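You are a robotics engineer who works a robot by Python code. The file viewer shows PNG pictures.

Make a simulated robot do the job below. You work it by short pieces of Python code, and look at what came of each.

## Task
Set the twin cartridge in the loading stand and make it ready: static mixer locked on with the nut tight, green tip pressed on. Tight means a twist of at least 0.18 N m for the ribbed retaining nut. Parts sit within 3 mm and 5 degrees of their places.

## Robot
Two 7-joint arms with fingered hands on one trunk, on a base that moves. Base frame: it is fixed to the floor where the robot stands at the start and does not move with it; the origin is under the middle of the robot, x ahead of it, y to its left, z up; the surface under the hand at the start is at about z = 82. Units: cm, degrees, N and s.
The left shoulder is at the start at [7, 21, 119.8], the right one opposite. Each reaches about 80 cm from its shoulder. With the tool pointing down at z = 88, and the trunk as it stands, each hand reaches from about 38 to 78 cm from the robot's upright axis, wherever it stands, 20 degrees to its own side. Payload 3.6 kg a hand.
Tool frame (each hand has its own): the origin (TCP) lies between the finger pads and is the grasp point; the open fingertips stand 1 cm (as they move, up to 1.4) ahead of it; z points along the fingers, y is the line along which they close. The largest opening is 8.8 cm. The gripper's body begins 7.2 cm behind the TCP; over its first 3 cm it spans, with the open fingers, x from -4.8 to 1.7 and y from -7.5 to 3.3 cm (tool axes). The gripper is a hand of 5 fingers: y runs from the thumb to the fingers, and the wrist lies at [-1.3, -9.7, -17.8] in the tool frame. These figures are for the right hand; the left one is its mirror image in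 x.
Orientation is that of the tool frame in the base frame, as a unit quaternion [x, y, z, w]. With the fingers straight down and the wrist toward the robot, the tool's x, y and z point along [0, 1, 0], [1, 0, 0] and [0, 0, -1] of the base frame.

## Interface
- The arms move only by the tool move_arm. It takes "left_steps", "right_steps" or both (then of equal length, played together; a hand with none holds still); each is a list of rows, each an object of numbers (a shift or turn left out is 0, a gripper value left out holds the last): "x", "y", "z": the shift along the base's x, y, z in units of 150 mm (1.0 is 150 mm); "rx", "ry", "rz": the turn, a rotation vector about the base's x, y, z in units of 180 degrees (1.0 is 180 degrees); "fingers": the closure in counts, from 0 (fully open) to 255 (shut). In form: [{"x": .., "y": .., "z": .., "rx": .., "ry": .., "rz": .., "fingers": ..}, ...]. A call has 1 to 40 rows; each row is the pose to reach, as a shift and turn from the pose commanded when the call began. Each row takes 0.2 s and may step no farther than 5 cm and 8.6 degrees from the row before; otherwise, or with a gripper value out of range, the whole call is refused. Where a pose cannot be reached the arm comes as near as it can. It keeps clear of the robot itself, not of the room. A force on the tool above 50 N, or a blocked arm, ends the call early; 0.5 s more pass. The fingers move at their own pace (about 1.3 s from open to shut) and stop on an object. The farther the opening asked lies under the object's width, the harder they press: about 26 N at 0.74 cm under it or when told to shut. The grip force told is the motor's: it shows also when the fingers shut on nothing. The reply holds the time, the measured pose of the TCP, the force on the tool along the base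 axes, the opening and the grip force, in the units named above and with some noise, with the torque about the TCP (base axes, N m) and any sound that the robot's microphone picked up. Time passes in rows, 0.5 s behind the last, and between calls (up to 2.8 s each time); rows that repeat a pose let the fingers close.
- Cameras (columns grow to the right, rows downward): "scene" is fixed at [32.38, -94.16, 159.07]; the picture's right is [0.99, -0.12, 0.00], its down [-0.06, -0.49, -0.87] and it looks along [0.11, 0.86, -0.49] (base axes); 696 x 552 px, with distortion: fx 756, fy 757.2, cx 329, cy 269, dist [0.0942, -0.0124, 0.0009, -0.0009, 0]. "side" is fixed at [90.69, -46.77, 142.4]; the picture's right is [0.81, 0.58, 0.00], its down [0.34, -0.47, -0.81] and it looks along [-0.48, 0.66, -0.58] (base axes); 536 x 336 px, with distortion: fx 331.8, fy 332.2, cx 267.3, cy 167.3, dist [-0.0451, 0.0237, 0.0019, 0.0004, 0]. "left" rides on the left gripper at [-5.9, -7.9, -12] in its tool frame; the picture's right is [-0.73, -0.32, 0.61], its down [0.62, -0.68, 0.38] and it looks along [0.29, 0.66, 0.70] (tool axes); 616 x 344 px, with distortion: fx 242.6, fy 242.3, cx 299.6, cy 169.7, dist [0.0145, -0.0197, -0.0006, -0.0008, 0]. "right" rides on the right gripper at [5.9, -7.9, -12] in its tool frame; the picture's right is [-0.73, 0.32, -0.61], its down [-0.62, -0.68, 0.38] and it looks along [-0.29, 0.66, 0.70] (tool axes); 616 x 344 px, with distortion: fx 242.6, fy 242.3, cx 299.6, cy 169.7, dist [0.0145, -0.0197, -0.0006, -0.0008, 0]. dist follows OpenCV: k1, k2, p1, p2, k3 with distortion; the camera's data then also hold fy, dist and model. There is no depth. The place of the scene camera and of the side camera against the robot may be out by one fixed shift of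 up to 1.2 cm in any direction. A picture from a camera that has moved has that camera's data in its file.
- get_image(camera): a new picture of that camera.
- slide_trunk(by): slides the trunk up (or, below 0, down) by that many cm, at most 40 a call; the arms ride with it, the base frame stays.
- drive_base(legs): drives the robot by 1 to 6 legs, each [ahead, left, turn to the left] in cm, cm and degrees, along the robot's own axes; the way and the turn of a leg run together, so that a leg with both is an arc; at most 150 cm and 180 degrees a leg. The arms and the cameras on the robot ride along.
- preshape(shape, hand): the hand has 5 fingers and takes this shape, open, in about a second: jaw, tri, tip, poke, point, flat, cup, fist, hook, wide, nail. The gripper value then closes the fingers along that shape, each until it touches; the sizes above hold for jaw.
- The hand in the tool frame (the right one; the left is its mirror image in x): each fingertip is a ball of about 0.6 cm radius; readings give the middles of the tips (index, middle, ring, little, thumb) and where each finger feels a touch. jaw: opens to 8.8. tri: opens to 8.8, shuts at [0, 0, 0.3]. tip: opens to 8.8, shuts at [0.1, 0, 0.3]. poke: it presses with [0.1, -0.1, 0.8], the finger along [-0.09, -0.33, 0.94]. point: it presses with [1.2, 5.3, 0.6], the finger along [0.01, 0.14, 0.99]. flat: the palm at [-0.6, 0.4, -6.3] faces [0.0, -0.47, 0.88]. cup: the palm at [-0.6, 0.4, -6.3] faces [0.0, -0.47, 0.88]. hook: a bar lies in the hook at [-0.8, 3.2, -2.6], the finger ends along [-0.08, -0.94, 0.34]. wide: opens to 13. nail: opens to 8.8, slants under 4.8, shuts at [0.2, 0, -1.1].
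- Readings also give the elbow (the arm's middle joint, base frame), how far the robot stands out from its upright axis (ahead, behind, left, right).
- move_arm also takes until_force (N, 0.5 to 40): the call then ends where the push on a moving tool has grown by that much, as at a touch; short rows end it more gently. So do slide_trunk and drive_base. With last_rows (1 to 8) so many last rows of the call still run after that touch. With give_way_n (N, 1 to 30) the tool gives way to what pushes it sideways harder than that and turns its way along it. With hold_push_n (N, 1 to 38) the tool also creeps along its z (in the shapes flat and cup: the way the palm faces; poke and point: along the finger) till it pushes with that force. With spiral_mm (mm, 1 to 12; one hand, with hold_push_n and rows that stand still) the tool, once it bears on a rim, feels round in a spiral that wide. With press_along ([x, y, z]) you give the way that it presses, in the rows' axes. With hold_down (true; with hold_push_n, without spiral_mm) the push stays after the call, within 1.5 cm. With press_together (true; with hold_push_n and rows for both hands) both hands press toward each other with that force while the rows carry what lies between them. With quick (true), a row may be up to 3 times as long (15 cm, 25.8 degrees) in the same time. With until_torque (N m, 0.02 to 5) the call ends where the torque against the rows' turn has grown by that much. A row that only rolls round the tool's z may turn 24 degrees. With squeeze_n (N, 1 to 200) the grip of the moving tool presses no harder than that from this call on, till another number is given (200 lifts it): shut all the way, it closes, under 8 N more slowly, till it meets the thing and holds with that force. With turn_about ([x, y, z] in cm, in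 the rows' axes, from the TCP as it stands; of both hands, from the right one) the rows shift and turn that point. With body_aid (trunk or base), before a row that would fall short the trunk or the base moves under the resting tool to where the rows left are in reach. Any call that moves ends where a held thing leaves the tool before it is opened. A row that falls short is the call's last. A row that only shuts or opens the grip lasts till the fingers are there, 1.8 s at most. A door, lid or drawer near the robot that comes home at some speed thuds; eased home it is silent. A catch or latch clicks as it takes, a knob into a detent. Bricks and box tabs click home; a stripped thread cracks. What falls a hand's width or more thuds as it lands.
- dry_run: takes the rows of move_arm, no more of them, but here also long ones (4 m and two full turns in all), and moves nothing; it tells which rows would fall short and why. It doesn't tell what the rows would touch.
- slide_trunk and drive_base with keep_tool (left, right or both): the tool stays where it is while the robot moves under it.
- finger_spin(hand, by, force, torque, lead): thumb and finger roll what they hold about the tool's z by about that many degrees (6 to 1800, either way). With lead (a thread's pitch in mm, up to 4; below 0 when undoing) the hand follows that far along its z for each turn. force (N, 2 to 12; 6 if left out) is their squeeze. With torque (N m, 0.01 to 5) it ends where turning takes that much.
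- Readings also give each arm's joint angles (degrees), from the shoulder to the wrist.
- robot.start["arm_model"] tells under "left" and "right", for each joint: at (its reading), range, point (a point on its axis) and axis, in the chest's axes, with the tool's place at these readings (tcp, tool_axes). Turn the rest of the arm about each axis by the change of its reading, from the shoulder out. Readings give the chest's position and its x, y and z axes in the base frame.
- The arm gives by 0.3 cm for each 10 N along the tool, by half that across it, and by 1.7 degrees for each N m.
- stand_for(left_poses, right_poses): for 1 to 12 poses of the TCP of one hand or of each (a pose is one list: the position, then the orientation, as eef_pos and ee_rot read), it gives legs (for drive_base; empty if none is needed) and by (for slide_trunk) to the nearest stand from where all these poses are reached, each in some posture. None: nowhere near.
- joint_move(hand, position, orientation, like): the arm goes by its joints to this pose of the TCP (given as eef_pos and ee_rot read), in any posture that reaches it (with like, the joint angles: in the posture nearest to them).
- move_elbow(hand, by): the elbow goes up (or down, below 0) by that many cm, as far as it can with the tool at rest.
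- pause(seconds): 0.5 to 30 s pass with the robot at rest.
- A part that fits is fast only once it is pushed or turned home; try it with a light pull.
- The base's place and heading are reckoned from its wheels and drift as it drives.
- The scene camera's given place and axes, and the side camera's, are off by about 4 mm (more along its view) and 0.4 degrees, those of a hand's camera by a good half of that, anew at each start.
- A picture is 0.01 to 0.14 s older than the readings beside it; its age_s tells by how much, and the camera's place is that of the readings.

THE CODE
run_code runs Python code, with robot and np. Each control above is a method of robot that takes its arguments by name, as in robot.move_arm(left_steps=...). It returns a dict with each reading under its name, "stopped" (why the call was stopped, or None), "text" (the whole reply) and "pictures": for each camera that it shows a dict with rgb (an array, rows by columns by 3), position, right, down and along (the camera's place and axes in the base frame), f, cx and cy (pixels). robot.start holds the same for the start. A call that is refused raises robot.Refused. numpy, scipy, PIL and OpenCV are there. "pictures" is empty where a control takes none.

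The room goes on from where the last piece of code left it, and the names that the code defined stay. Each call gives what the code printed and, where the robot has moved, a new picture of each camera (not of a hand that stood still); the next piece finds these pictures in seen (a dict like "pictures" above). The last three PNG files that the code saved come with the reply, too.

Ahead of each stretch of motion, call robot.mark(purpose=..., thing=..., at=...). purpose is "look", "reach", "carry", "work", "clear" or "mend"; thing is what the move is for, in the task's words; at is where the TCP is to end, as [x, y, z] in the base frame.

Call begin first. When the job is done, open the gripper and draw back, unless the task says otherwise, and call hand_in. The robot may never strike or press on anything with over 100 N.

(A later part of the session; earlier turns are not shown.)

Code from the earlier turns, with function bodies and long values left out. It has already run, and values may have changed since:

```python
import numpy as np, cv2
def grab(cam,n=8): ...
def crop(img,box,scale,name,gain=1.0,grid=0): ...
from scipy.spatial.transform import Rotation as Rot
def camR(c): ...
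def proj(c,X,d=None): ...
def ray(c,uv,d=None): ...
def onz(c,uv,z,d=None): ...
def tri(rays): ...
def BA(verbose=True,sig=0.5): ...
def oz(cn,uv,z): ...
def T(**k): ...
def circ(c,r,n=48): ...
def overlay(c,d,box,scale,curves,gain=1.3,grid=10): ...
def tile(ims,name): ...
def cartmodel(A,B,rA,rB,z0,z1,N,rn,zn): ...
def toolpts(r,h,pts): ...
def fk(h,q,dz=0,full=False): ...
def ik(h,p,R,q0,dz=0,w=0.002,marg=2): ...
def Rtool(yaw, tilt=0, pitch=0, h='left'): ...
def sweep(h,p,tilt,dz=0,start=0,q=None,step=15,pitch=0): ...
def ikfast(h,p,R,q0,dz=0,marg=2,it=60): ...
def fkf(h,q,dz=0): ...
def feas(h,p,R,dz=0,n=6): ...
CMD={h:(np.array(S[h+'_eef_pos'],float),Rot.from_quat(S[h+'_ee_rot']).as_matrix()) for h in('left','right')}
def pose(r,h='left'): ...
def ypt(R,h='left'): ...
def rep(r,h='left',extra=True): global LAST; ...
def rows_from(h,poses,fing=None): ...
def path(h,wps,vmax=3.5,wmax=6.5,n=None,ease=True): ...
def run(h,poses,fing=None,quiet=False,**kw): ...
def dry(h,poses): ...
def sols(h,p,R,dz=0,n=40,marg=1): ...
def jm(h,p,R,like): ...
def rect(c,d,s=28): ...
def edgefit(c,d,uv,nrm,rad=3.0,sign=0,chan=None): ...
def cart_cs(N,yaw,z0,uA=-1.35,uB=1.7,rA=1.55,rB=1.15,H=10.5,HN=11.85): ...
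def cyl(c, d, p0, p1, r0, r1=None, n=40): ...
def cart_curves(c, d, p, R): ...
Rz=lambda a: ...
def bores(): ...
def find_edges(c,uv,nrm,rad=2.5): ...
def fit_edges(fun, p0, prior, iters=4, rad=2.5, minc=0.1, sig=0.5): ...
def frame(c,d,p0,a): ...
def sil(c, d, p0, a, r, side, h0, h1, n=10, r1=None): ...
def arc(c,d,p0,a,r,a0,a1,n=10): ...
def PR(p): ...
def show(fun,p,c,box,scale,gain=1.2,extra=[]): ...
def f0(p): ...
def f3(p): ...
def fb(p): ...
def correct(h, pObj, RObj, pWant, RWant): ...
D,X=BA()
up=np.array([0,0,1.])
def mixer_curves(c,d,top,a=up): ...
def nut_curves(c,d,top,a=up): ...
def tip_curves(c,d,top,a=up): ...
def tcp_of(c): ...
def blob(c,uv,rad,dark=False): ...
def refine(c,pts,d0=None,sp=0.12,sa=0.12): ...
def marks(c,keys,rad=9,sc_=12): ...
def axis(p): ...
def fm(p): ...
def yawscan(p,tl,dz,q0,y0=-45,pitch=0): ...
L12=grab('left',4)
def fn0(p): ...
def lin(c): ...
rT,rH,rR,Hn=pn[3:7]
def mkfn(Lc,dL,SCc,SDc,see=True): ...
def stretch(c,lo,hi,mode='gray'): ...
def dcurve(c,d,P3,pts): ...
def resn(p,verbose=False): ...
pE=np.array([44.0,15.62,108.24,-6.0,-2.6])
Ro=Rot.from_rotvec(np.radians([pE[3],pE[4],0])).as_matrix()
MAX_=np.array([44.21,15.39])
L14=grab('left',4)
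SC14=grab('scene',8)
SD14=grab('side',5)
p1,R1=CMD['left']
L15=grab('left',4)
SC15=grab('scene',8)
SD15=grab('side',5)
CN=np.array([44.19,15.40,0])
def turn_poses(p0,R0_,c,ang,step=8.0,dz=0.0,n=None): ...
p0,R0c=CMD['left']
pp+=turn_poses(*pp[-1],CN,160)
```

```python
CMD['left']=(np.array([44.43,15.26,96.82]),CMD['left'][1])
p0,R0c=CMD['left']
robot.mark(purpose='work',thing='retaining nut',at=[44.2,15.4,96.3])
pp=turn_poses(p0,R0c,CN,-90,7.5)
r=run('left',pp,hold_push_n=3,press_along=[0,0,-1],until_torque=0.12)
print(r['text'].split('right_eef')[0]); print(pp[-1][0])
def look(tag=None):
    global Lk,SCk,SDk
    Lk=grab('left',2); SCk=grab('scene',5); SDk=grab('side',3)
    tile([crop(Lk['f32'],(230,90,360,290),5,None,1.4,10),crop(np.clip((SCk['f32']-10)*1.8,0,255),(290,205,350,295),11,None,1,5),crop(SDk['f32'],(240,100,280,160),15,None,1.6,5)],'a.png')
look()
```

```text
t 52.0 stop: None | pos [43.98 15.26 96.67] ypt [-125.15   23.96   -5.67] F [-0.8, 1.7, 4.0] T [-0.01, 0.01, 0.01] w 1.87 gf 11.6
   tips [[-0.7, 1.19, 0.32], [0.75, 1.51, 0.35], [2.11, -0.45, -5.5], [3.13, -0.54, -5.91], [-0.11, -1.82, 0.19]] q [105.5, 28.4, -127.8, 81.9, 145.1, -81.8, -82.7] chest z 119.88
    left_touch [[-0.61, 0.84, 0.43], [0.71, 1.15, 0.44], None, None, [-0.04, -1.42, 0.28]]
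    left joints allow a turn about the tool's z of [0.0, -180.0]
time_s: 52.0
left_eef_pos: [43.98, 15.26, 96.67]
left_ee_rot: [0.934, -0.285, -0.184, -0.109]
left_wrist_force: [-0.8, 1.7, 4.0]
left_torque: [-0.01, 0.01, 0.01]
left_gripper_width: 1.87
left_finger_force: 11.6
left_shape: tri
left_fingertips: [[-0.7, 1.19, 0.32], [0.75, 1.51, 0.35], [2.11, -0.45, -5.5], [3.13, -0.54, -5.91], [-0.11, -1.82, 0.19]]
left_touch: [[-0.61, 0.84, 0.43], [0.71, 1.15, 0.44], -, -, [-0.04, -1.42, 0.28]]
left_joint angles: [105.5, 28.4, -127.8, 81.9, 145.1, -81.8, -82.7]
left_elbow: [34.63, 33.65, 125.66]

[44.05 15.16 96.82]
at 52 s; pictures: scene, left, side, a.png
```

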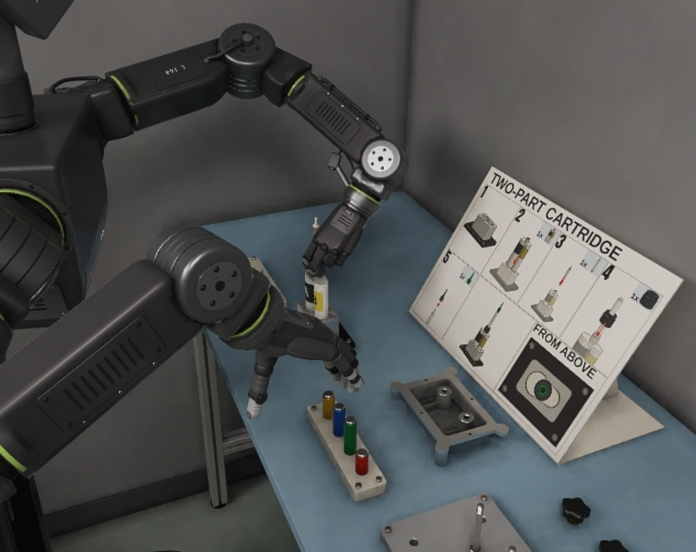

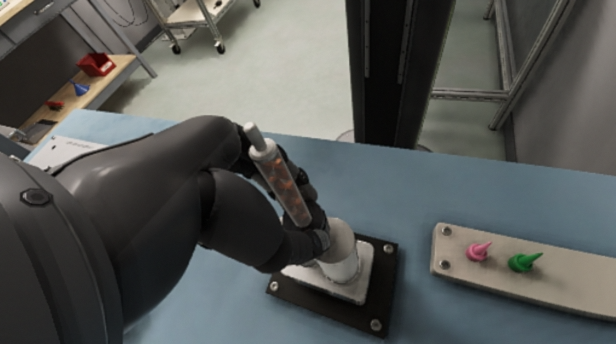

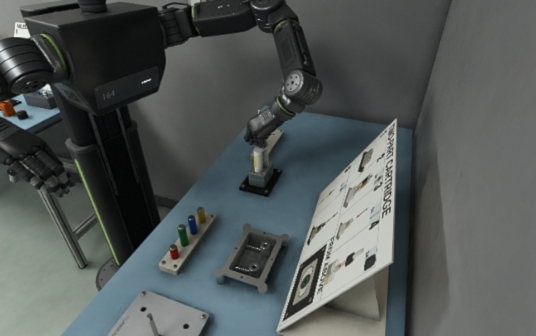

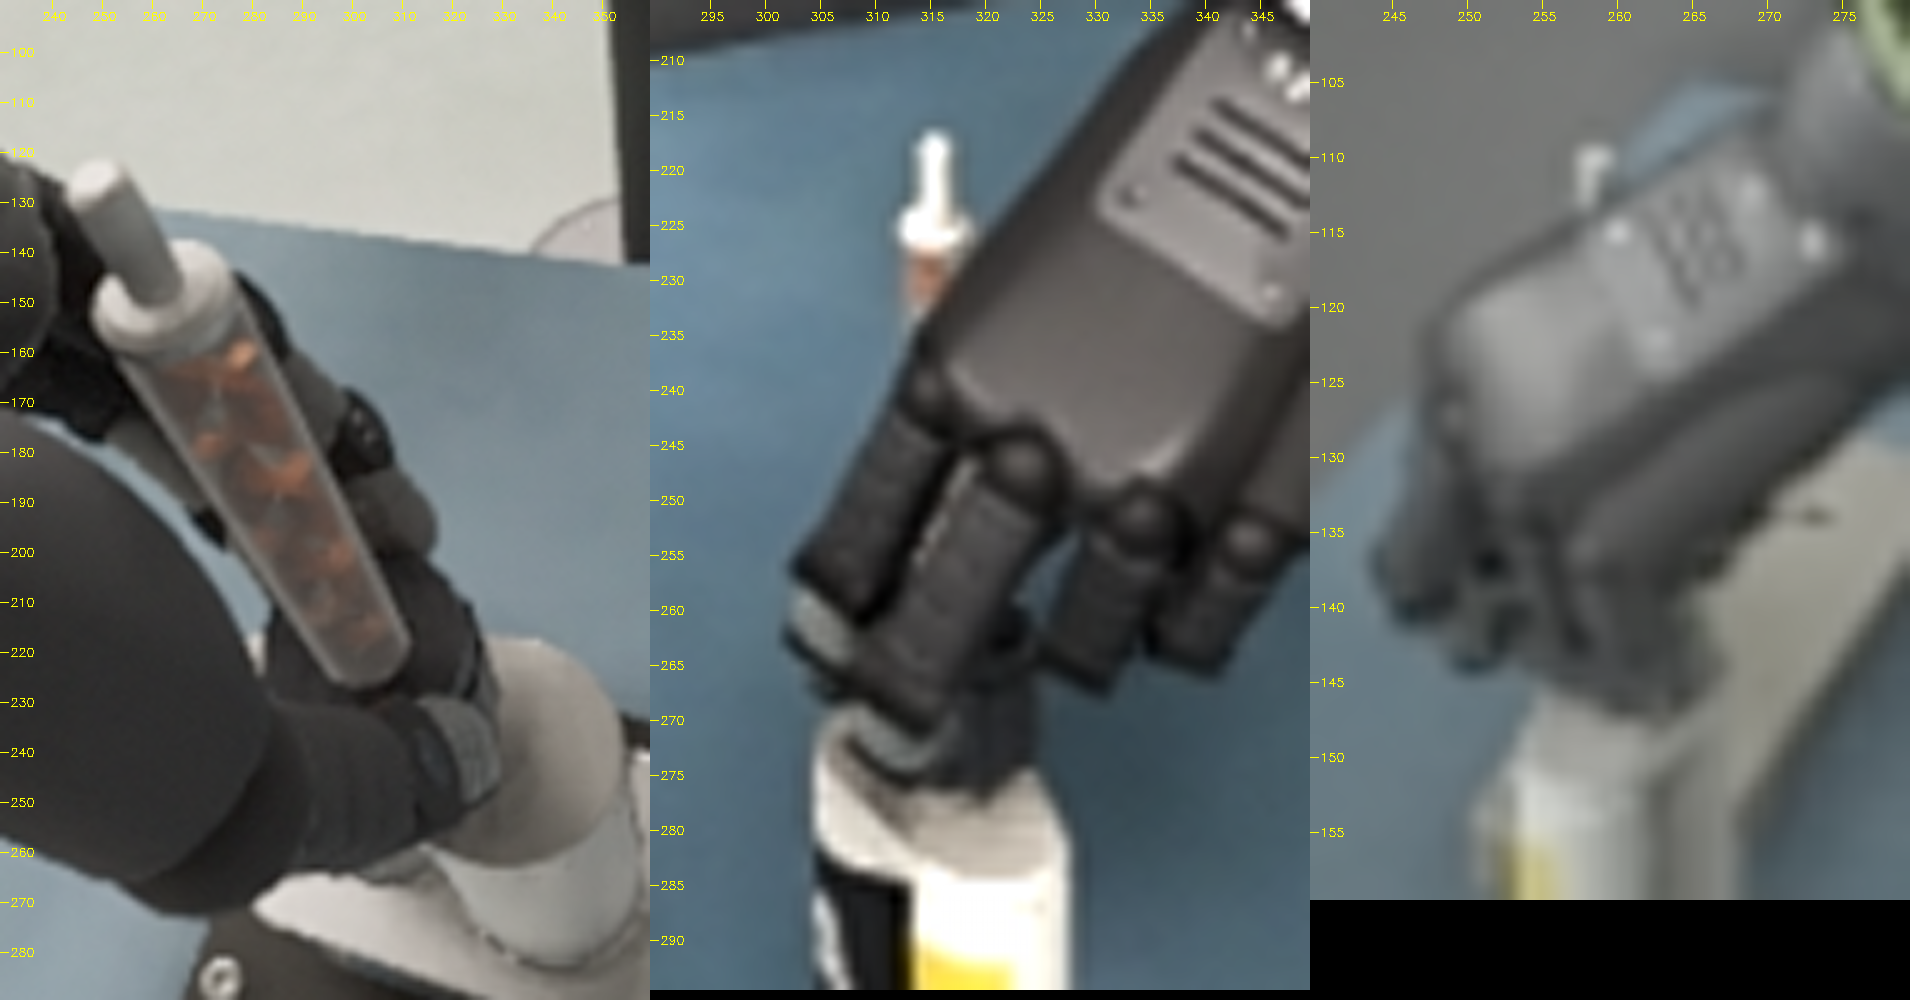

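```python
CMD['left']=(np.array([*pp[-1][0][:2],96.62]),pp[-1][1])
GPn=np.array([0.0,-0.1,0.3]); CN=np.array([44.2,15.44]); TLn=27
def nutpose(yaw,zb,tl=TLn,pitch=0):
    R=Rtool(yaw,tl,pitch); return np.array([*CN,zb])-R@GPn,R
def back_poses(y0,y1,zb):
    p0,R0c=CMD['left']; n=int(np.ceil(abs(y1-y0)/7.8)); out=[]
    pn0,Rn0=nutpose(y0,zb); dp=p0-pn0; dr=Rot.from_matrix(Rn0.T@R0c).as_rotvec()
    for k in range(1,n+1):
        p,R=nutpose(y0+(y1-y0)*k/n,zb); w=max(0,1-k/(0.6*n)); out.append((p+w*dp,R@Rot.from_rotvec(w*dr).as_matrix()))
    return out
def stroke_poses(y0,y1,zb,step=8.0):
    n=int(np.ceil(abs(y1-y0)/step)); return [nutpose(y0+(y1-y0)*k/n,zb) for k in range(1,n+1)]
bp=back_poses(-124.7,40,96.2)
d=dry('left',bp+[nutpose(y,96.2) for y in np.linspace(25,-120,10)])
```

```text
every row is in reach
left fingertips at the last pose, as now bent (base frame): [[42.9, 14.8, 96.5], [43.9, 13.9, 95.8], [48.2, 13.6, 100.4], [49.2, 13.1, 100.3], [45.0, 17.1, 96.3]]
at 52 s; pictures: scene, side
```

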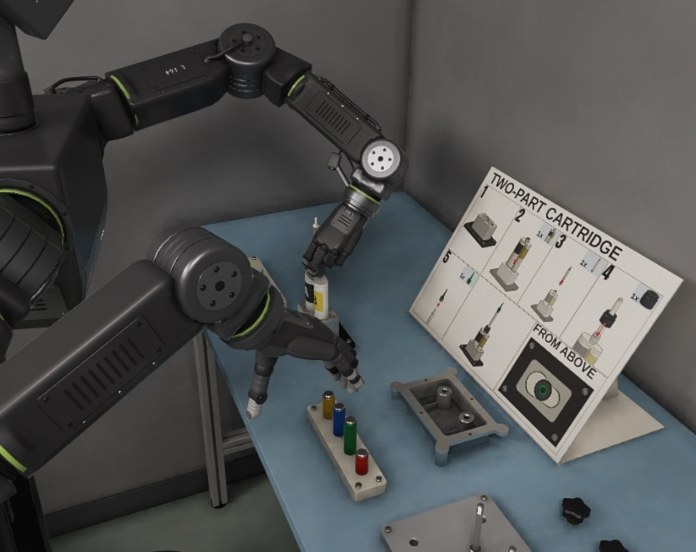

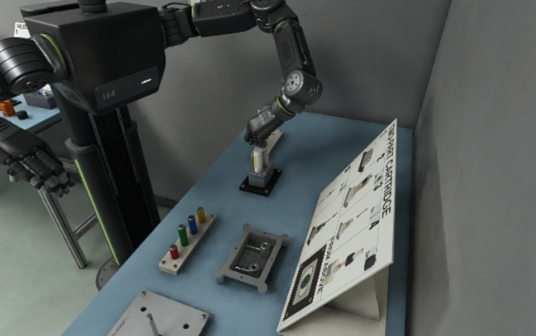

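```python
r=run('left',[CMD['left']]+bp,fing=[135]*(len(bp)+1))
look()
```

```text
t 58.8 stop: None | pos [44.05 15.69 96.6 ] ypt [39.81 27.13 -0.08] F [0.5, 0.3, 0.7] T [0.01, -0.01, 0.0] w 4.23 gf 0.0
   tips [[-0.81, 2.74, 0.29], [0.75, 2.72, 0.3], [2.13, -0.58, -4.75], [3.09, -0.73, -5.21], [0.06, -2.79, 0.15]] q [103.3, 51.0, -125.5, 141.2, 30.4, -80.5, 152.4] chest z 120.38
    left joints allow a turn about the tool's z of [360.0, -20.0]
at 59 s; pictures: scene, left, side, a.png
```

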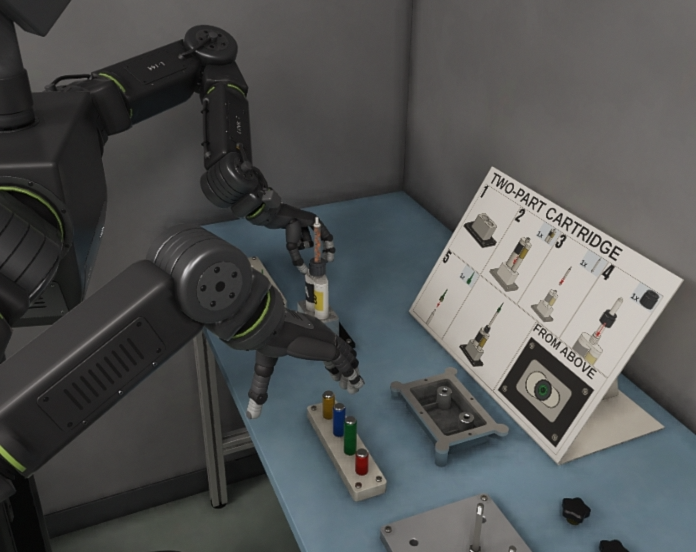

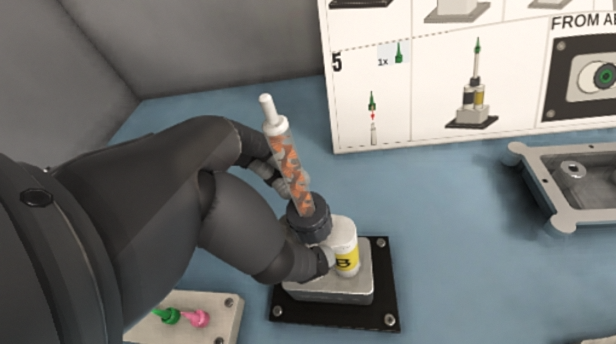

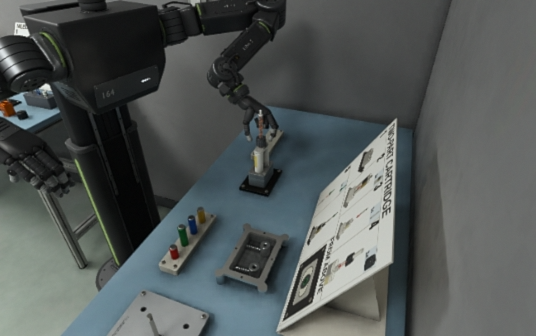

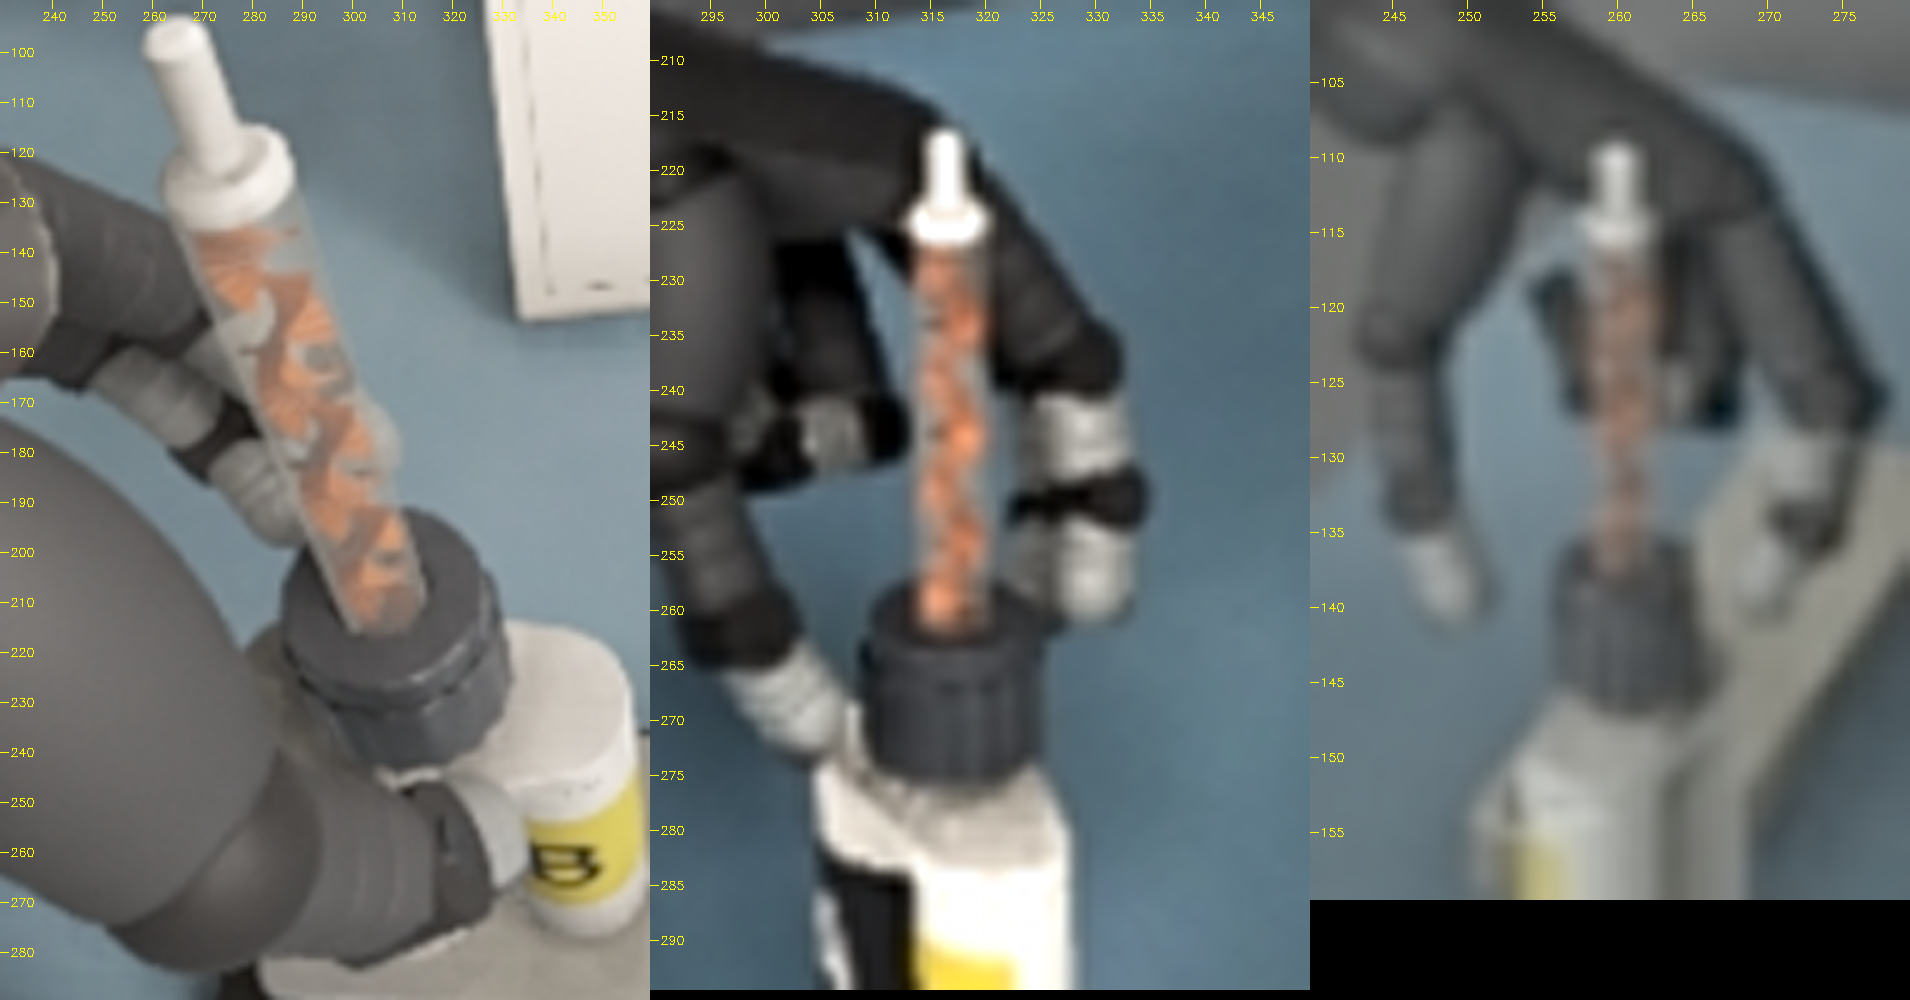

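```python
def nutfit(SCc,SDc,z0):
    def f(p):
        o=p[:3];a=up; c,d=SCc,D['scene']; out=[arc(c,d,o-Hn*a,a,rR,-70,70,16),sil(c,d,o,a,rR,1,-2.0,-1.0,4)]
        c,d=SDc,D['side']; out+=[arc(c,d,o-Hn*a,a,rR,-60,60,8),sil(c,d,o,a,rR,-1,-1.8,-0.8,4)]
        return out
    p,sd,per=fit_edges(f,[44.2,15.44,z0],np.array([.05,.03,.5]),minc=0.05); return p
pn1=nutfit(SCk,SDk,97.1); print('nut top',pn1,'before turn',nutfit(SC15,SD15,97.1))
pT,RT_=tcp_of(Lk); print(pT,CMD['left'][0])
print('from hand cam',onz(Lk,(306,208),pn1[2],D['left']))
def tf(c,uv,z):
    pT,RT_=tcp_of(c); P_=onz(c,uv,z,D['left']); return RT_.T@(P_-[0,0,0.9]-pT)
print('grip point in tool now',tf(Lk,(306,208),pn1[2]),' at pick',tf(L12,(302.3,213.2),86.42))
```

```text
nut top [44.24 15.45 97.09] before turn [44.28 15.47 97.17]
[44.11 15.62 96.58] [44.19 15.61 96.47]
from hand cam [44.36 15.48 97.09]
grip point in tool now [-0.07  0.1   0.47]  at pick [ 0.2  -0.19  0.23]
at 59 s; pictures: none, as the robot has not moved
```

```python
def grip_and_stroke(zb,y0=40,y1=-120,tq=0.1,off=np.array([0.15,0,-0.08])):
    p,R=nutpose(y0,zb)
    r=run('left',[(p+off,R)]*2,fing=[160,255],quiet=True,squeeze_n=12); print('   ',r['left_fingertips'][:2],r['left_fingertips'][4])
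    pp=stroke_poses(y0,y1,zb); pp=[(p+off*[max(0,1-k/7),0,1],R) for k,(p,R) in enumerate(pp)]
    r=run('left',pp,hold_push_n=3,press_along=[0,0,-1],until_torque=tq)
    if not r['stopped']: CMD['left']=(np.array([*pp[-1][0][:2],r['left_eef_pos'][2]-0.05]),pp[-1][1])
    return r
r=grip_and_stroke(96.2)
look()
```

```text
t 61.5 stop: None | pos [44.24 15.75 96.42] ypt [39.62 26.95  0.03] F [0.7, 0.2, 0.8] T [-0.01, -0.03, 0.03] w 2.07 gf 11.3
    [[-0.69, 1.43, 0.27], [0.74, 1.6, 0.34]] [0.05, -1.72, 0.15]
t 66.1 stop: None | pos [44.15 15.38 96.19] ypt [-119.79   26.93   -0.02] F [0.4, 0.1, 2.3] T [0.04, -0.01, 0.01] w 2.1 gf 11.9
   tips [[-0.82, 1.34, 0.22], [0.75, 1.52, 0.28], [2.12, -0.3, -5.46], [3.08, -0.46, -5.92], [0.05, -1.72, 0.15]] q [106.4, 25.2, -136.9, 76.5, 158.1, -81.7, -89.2] chest z 120.37
    left_touch [[-0.6, 1.23, 0.29], [0.6, 1.23, 0.32], None, None, [0.04, -1.57, 0.23]]
    left joints allow a turn about the tool's z of [0.0, -180.0]
at 66 s; pictures: scene, left, side, a.png
```

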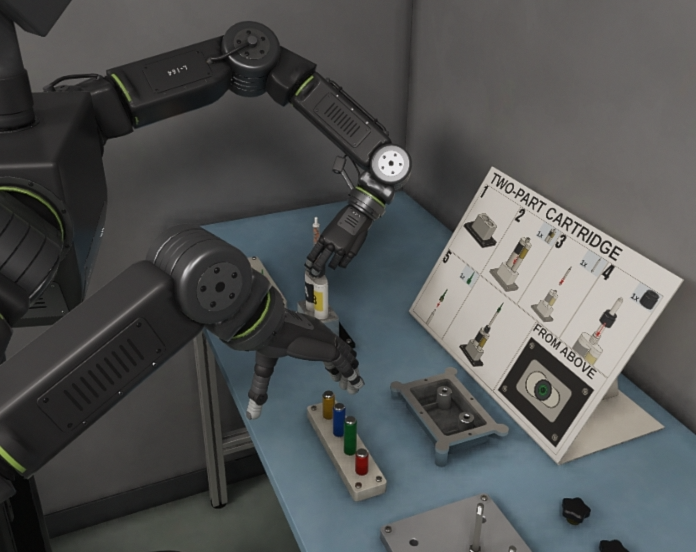

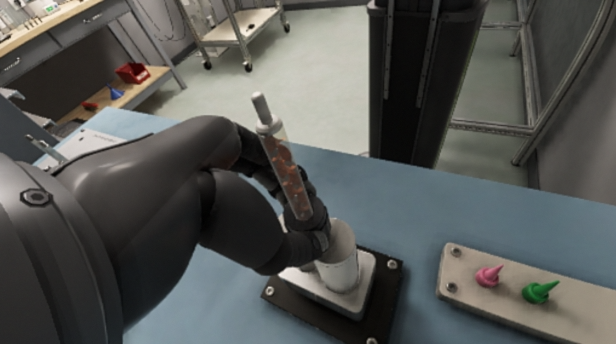

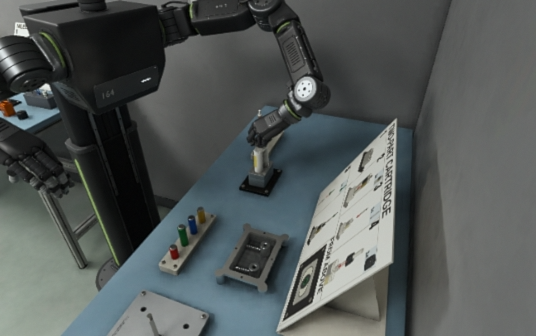

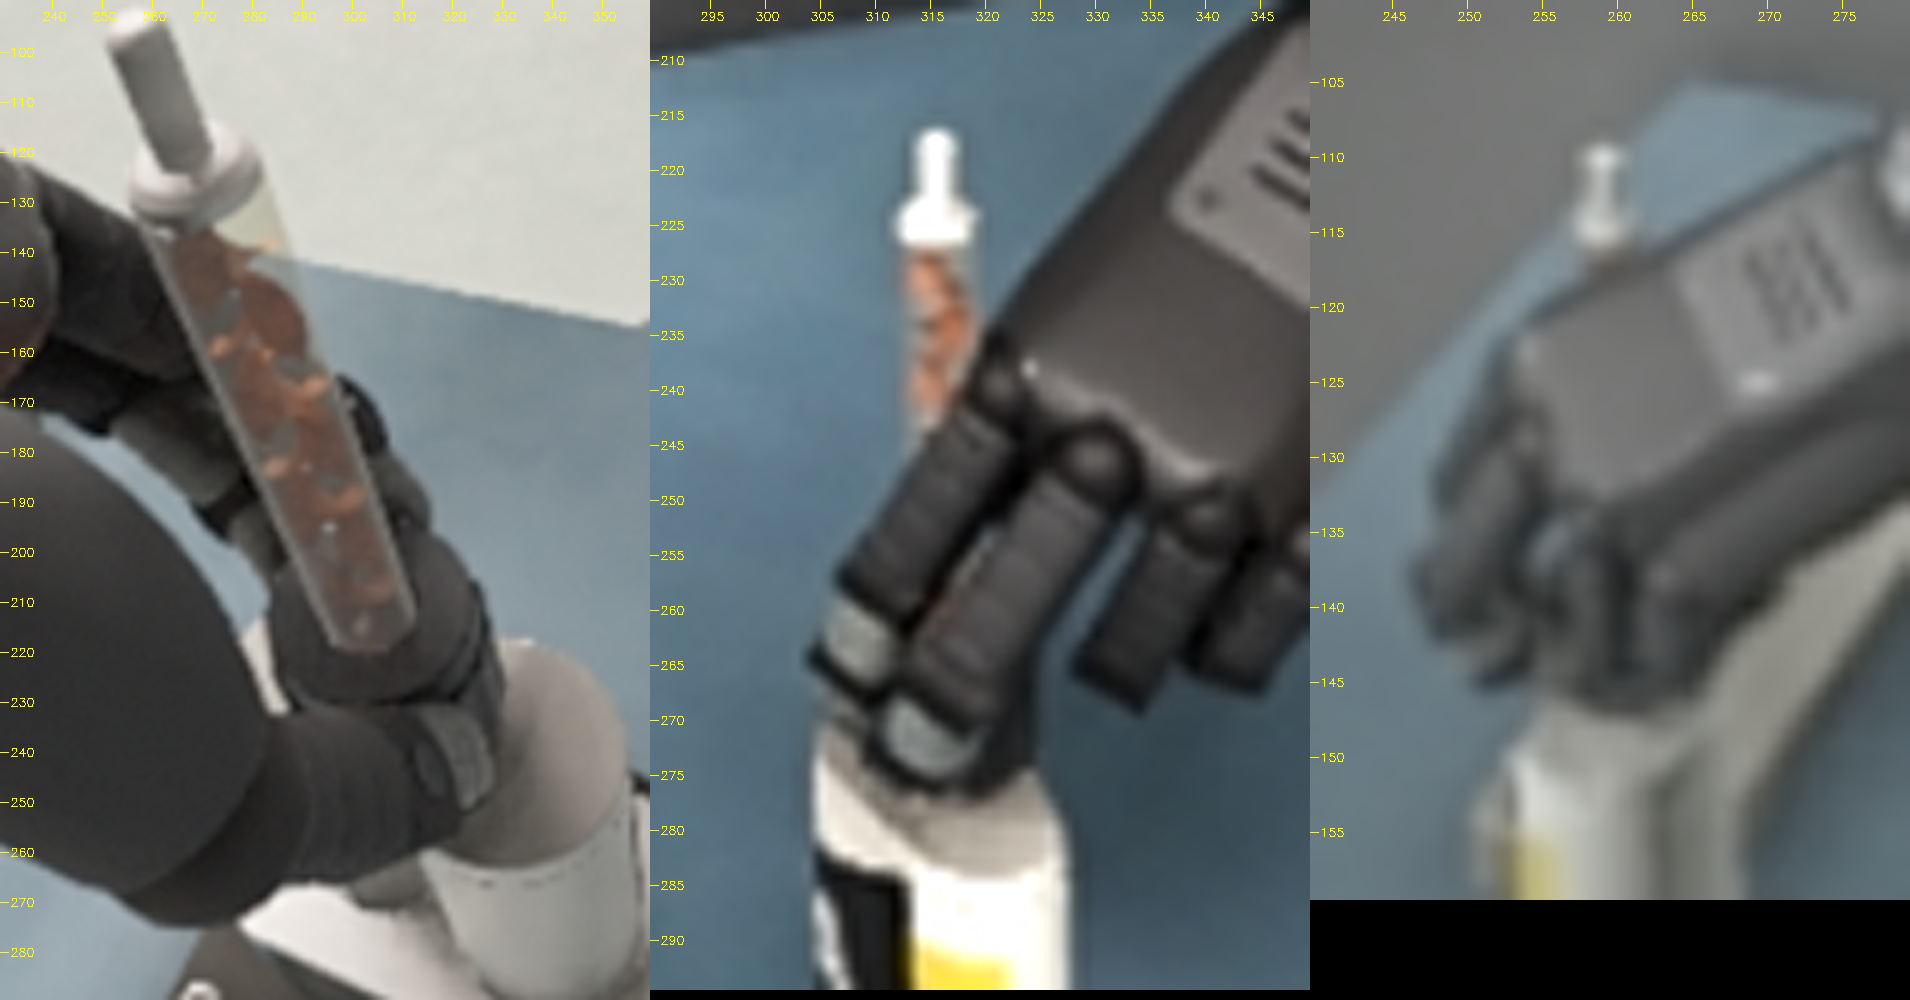

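```python
bp=back_poses(-120,40,96.05); 
bp=[(p+np.array([0.15,0,-0.08])*(k+1)/len(bp),R) for k,(p,R) in enumerate(bp)]
r=run('left',[CMD['left']]+bp,fing=[140]*(len(bp)+1))
look(); pn2=nutfit(SCk,SDk,97.0); print(pn2)
```

```text
t 72.2 stop: None | pos [44.35 15.72 96.3 ] ypt [39.83 27.33  0.02] F [-0.5, 0.1, -0.6] T [-0.04, 0.0, -0.03] w 3.98 gf 0.1
   tips [[-0.69, 2.59, 0.31], [0.8, 2.55, 0.32], [2.1, -0.6, -4.57], [3.0, -0.71, -5.17], [-0.01, -2.78, 0.13]] q [102.9, 51.5, -124.6, 141.1, 30.5, -80.6, 151.7] chest z 119.84
    left joints allow a turn about the tool's z of [360.0, -20.0]
[44.21 15.45 96.94]
at 72 s; pictures: scene, left, side, a.png
```

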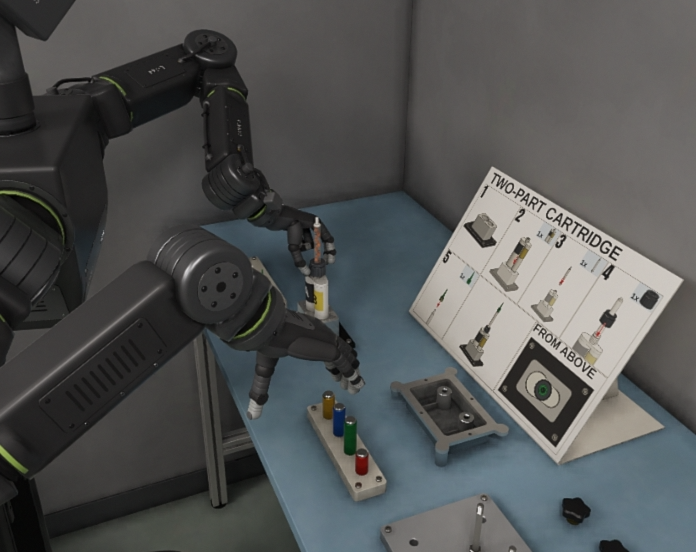

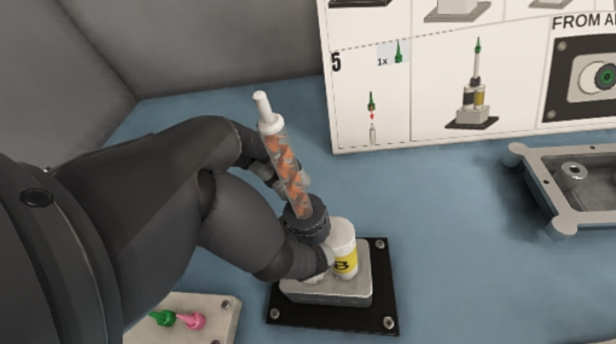

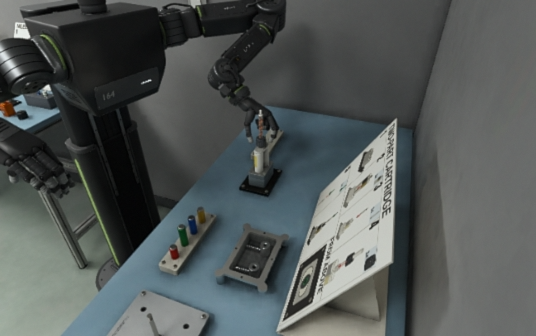

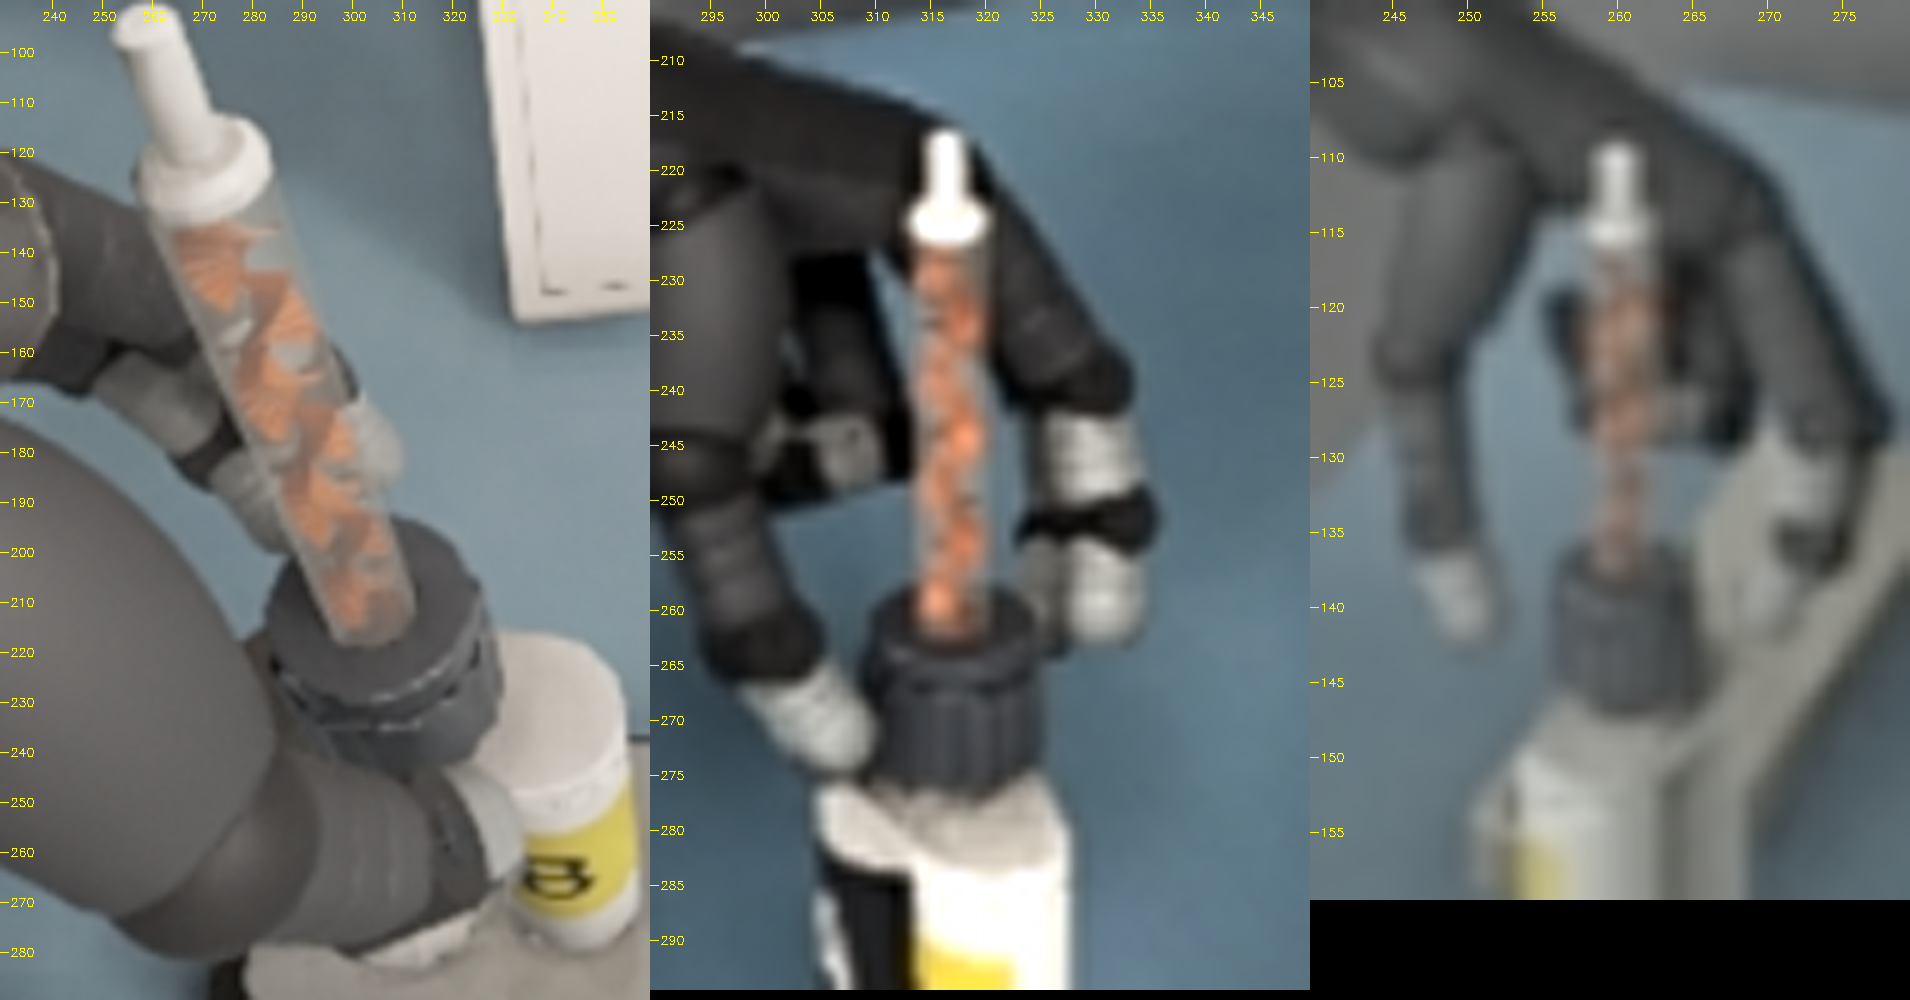

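```python
def back(y0,zb):
    bp=back_poses(y0,40,zb); bp=[(p+np.array([0.12,-0.05,-0.08])*(k+1)/len(bp),R) for k,(p,R) in enumerate(bp)]
    return run('left',[CMD['left']]+bp,fing=[140]*(len(bp)+1),quiet=True)
r=grip_and_stroke(96.05)
if not r['stopped']:
    r=back(-120,95.92)
look(); pn3=nutfit(SCk,SDk,96.8); print(pn3)
```

```text
t 73.5 stop: None | pos [44.26 15.8  96.31] ypt [39.72 26.97  0.  ] F [-0.7, 0.1, 0.4] T [-0.02, 0.0, 0.0] w 2.65 gf 8.5
    [[-0.71, 1.75, 0.34], [0.78, 1.72, 0.2]] [-0.06, -1.71, 0.17]
t 78.2 stop: None | pos [44.34 15.44 96.23] ypt [-120.26   26.71    0.03] F [1.5, 0.0, 2.6] T [0.02, -0.03, 0.06] w 2.26 gf 12.4
   tips [[-0.7, 1.6, 0.29], [0.71, 1.59, 0.23], [2.09, -0.37, -5.46], [3.12, -0.41, -5.96], [-0.06, -1.71, 0.17]] q [107.5, 24.6, -138.4, 76.6, 159.5, -81.5, -90.3] chest z 119.85
    left_touch [[-0.64, 1.35, 0.3], [0.41, 1.25, 0.67], None, None, [-0.15, -1.32, 0.33]]
    left joints allow a turn about the tool's z of [0.0, -180.0]
t 84.3 stop: None | pos [44.28 15.76 96.06] ypt [39.73 27.07  0.05] F [-0.4, -0.2, -0.5] T [-0.02, 0.01, -0.03] w 3.98 gf 0.0
[44.21 15.46 96.83]
at 84 s; pictures: scene, side, a.png
```

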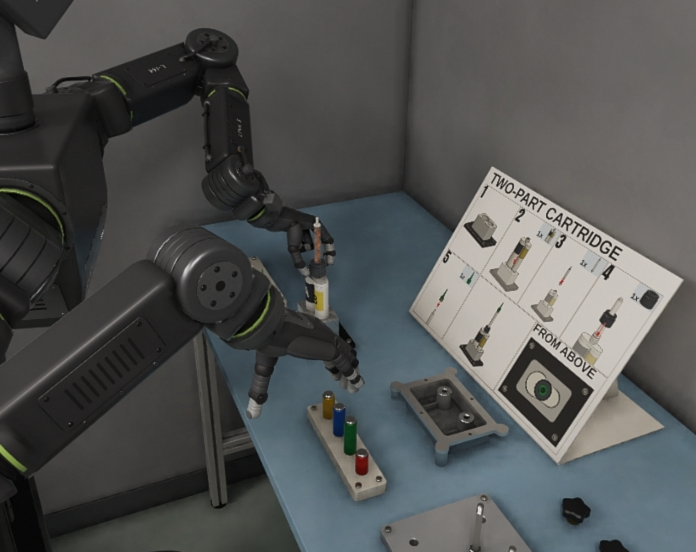

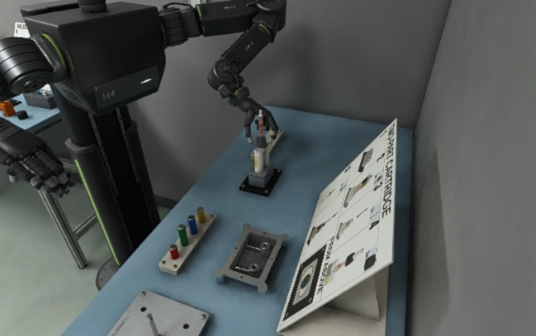

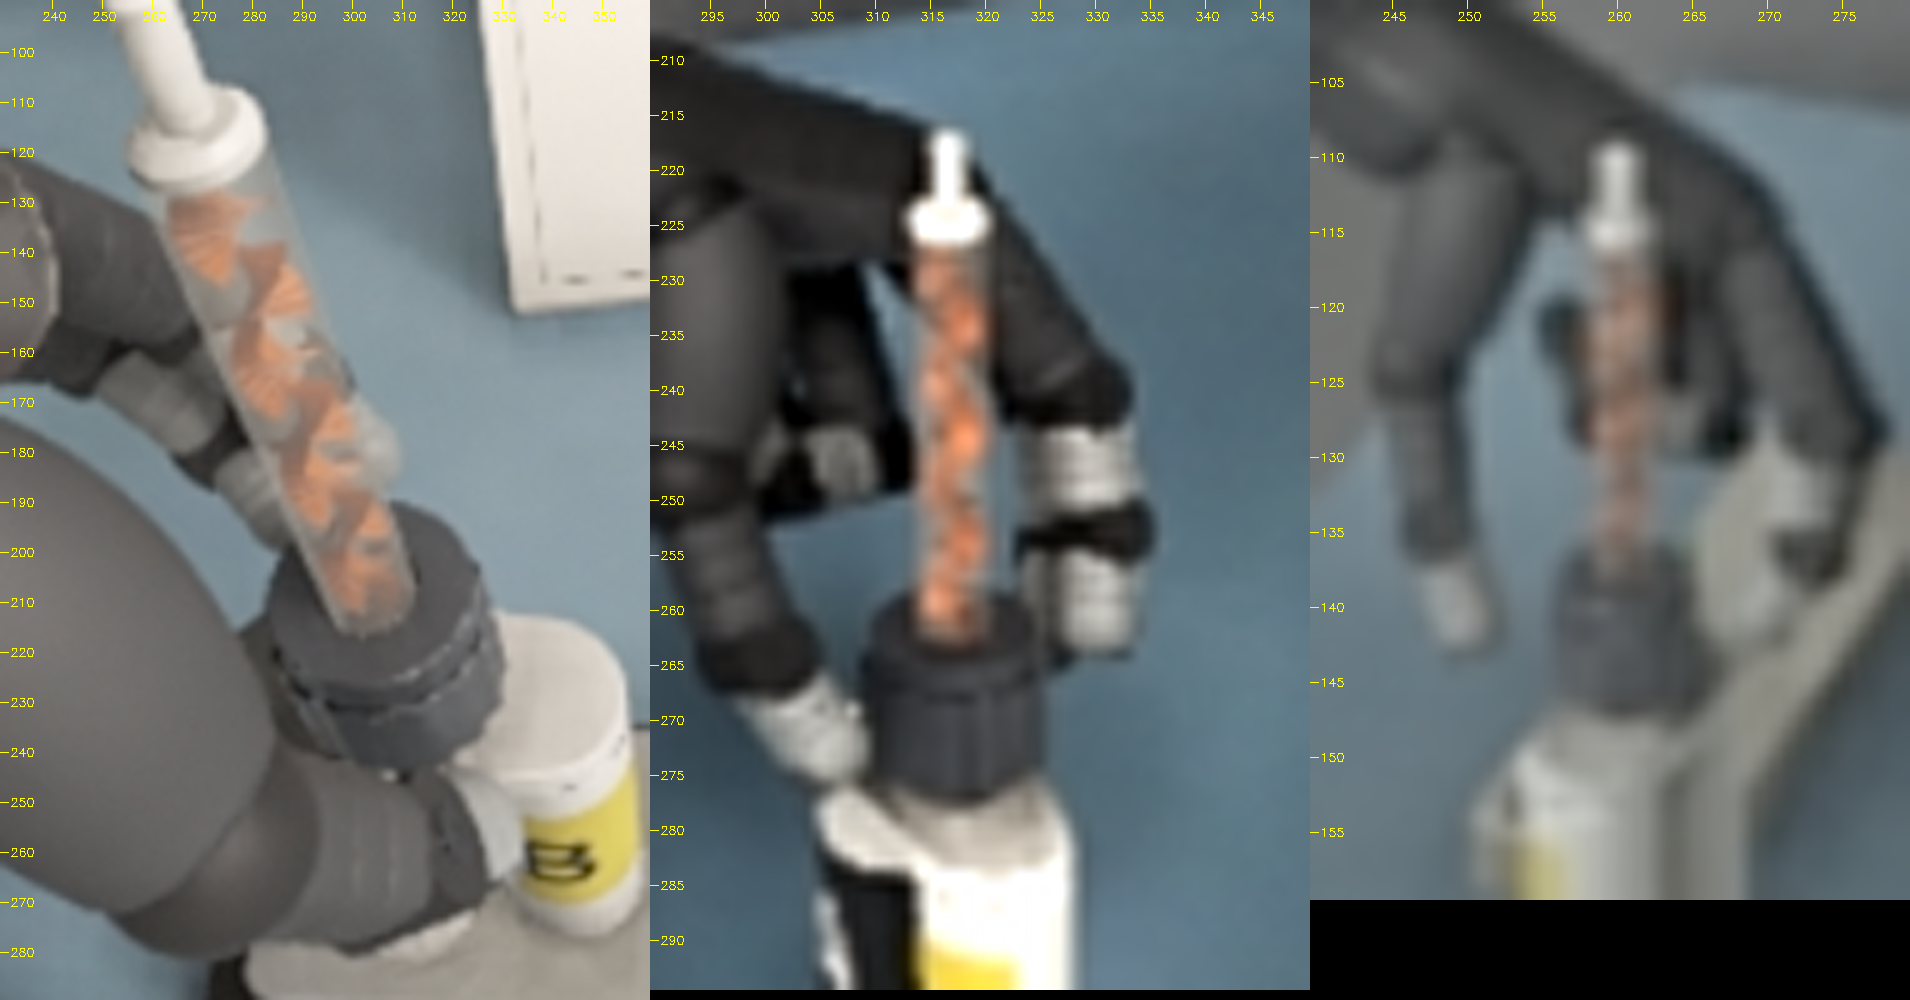

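```python
r=grip_and_stroke(95.92,off=np.array([0.12,-0.05,-0.08]))
look()
```

```text
t 85.7 stop: None | pos [44.27 15.8  96.08] ypt [39.62 26.95  0.03] F [1.4, -0.2, -0.4] T [-0.01, 0.01, 0.0] w 2.55 gf 6.8
    [[-0.69, 1.58, 0.33], [0.72, 1.83, 0.24]] [0.01, -2.1, 0.28]
t 90.3 stop: None | pos [44.25 15.55 95.82] ypt [-120.17   26.96   -0.04] F [-0.2, 0.4, 0.9] T [0.03, -0.03, 0.04] w 2.19 gf 11.7
   tips [[-0.74, 1.4, 0.29], [0.75, 1.47, 0.15], [2.13, -0.44, -5.54], [3.09, -0.35, -5.99], [0.05, -1.83, 0.26]] q [106.5, 24.9, -137.5, 76.4, 158.4, -81.6, -89.7] chest z 120.11
    left_touch [[-0.6, 1.0, 0.17], [0.83, 1.11, 0.25], None, None, [0.12, -1.61, 0.17]]
    left joints allow a turn about the tool's z of [0.0, -180.0]
at 90 s; pictures: scene, left, side, a.png
```

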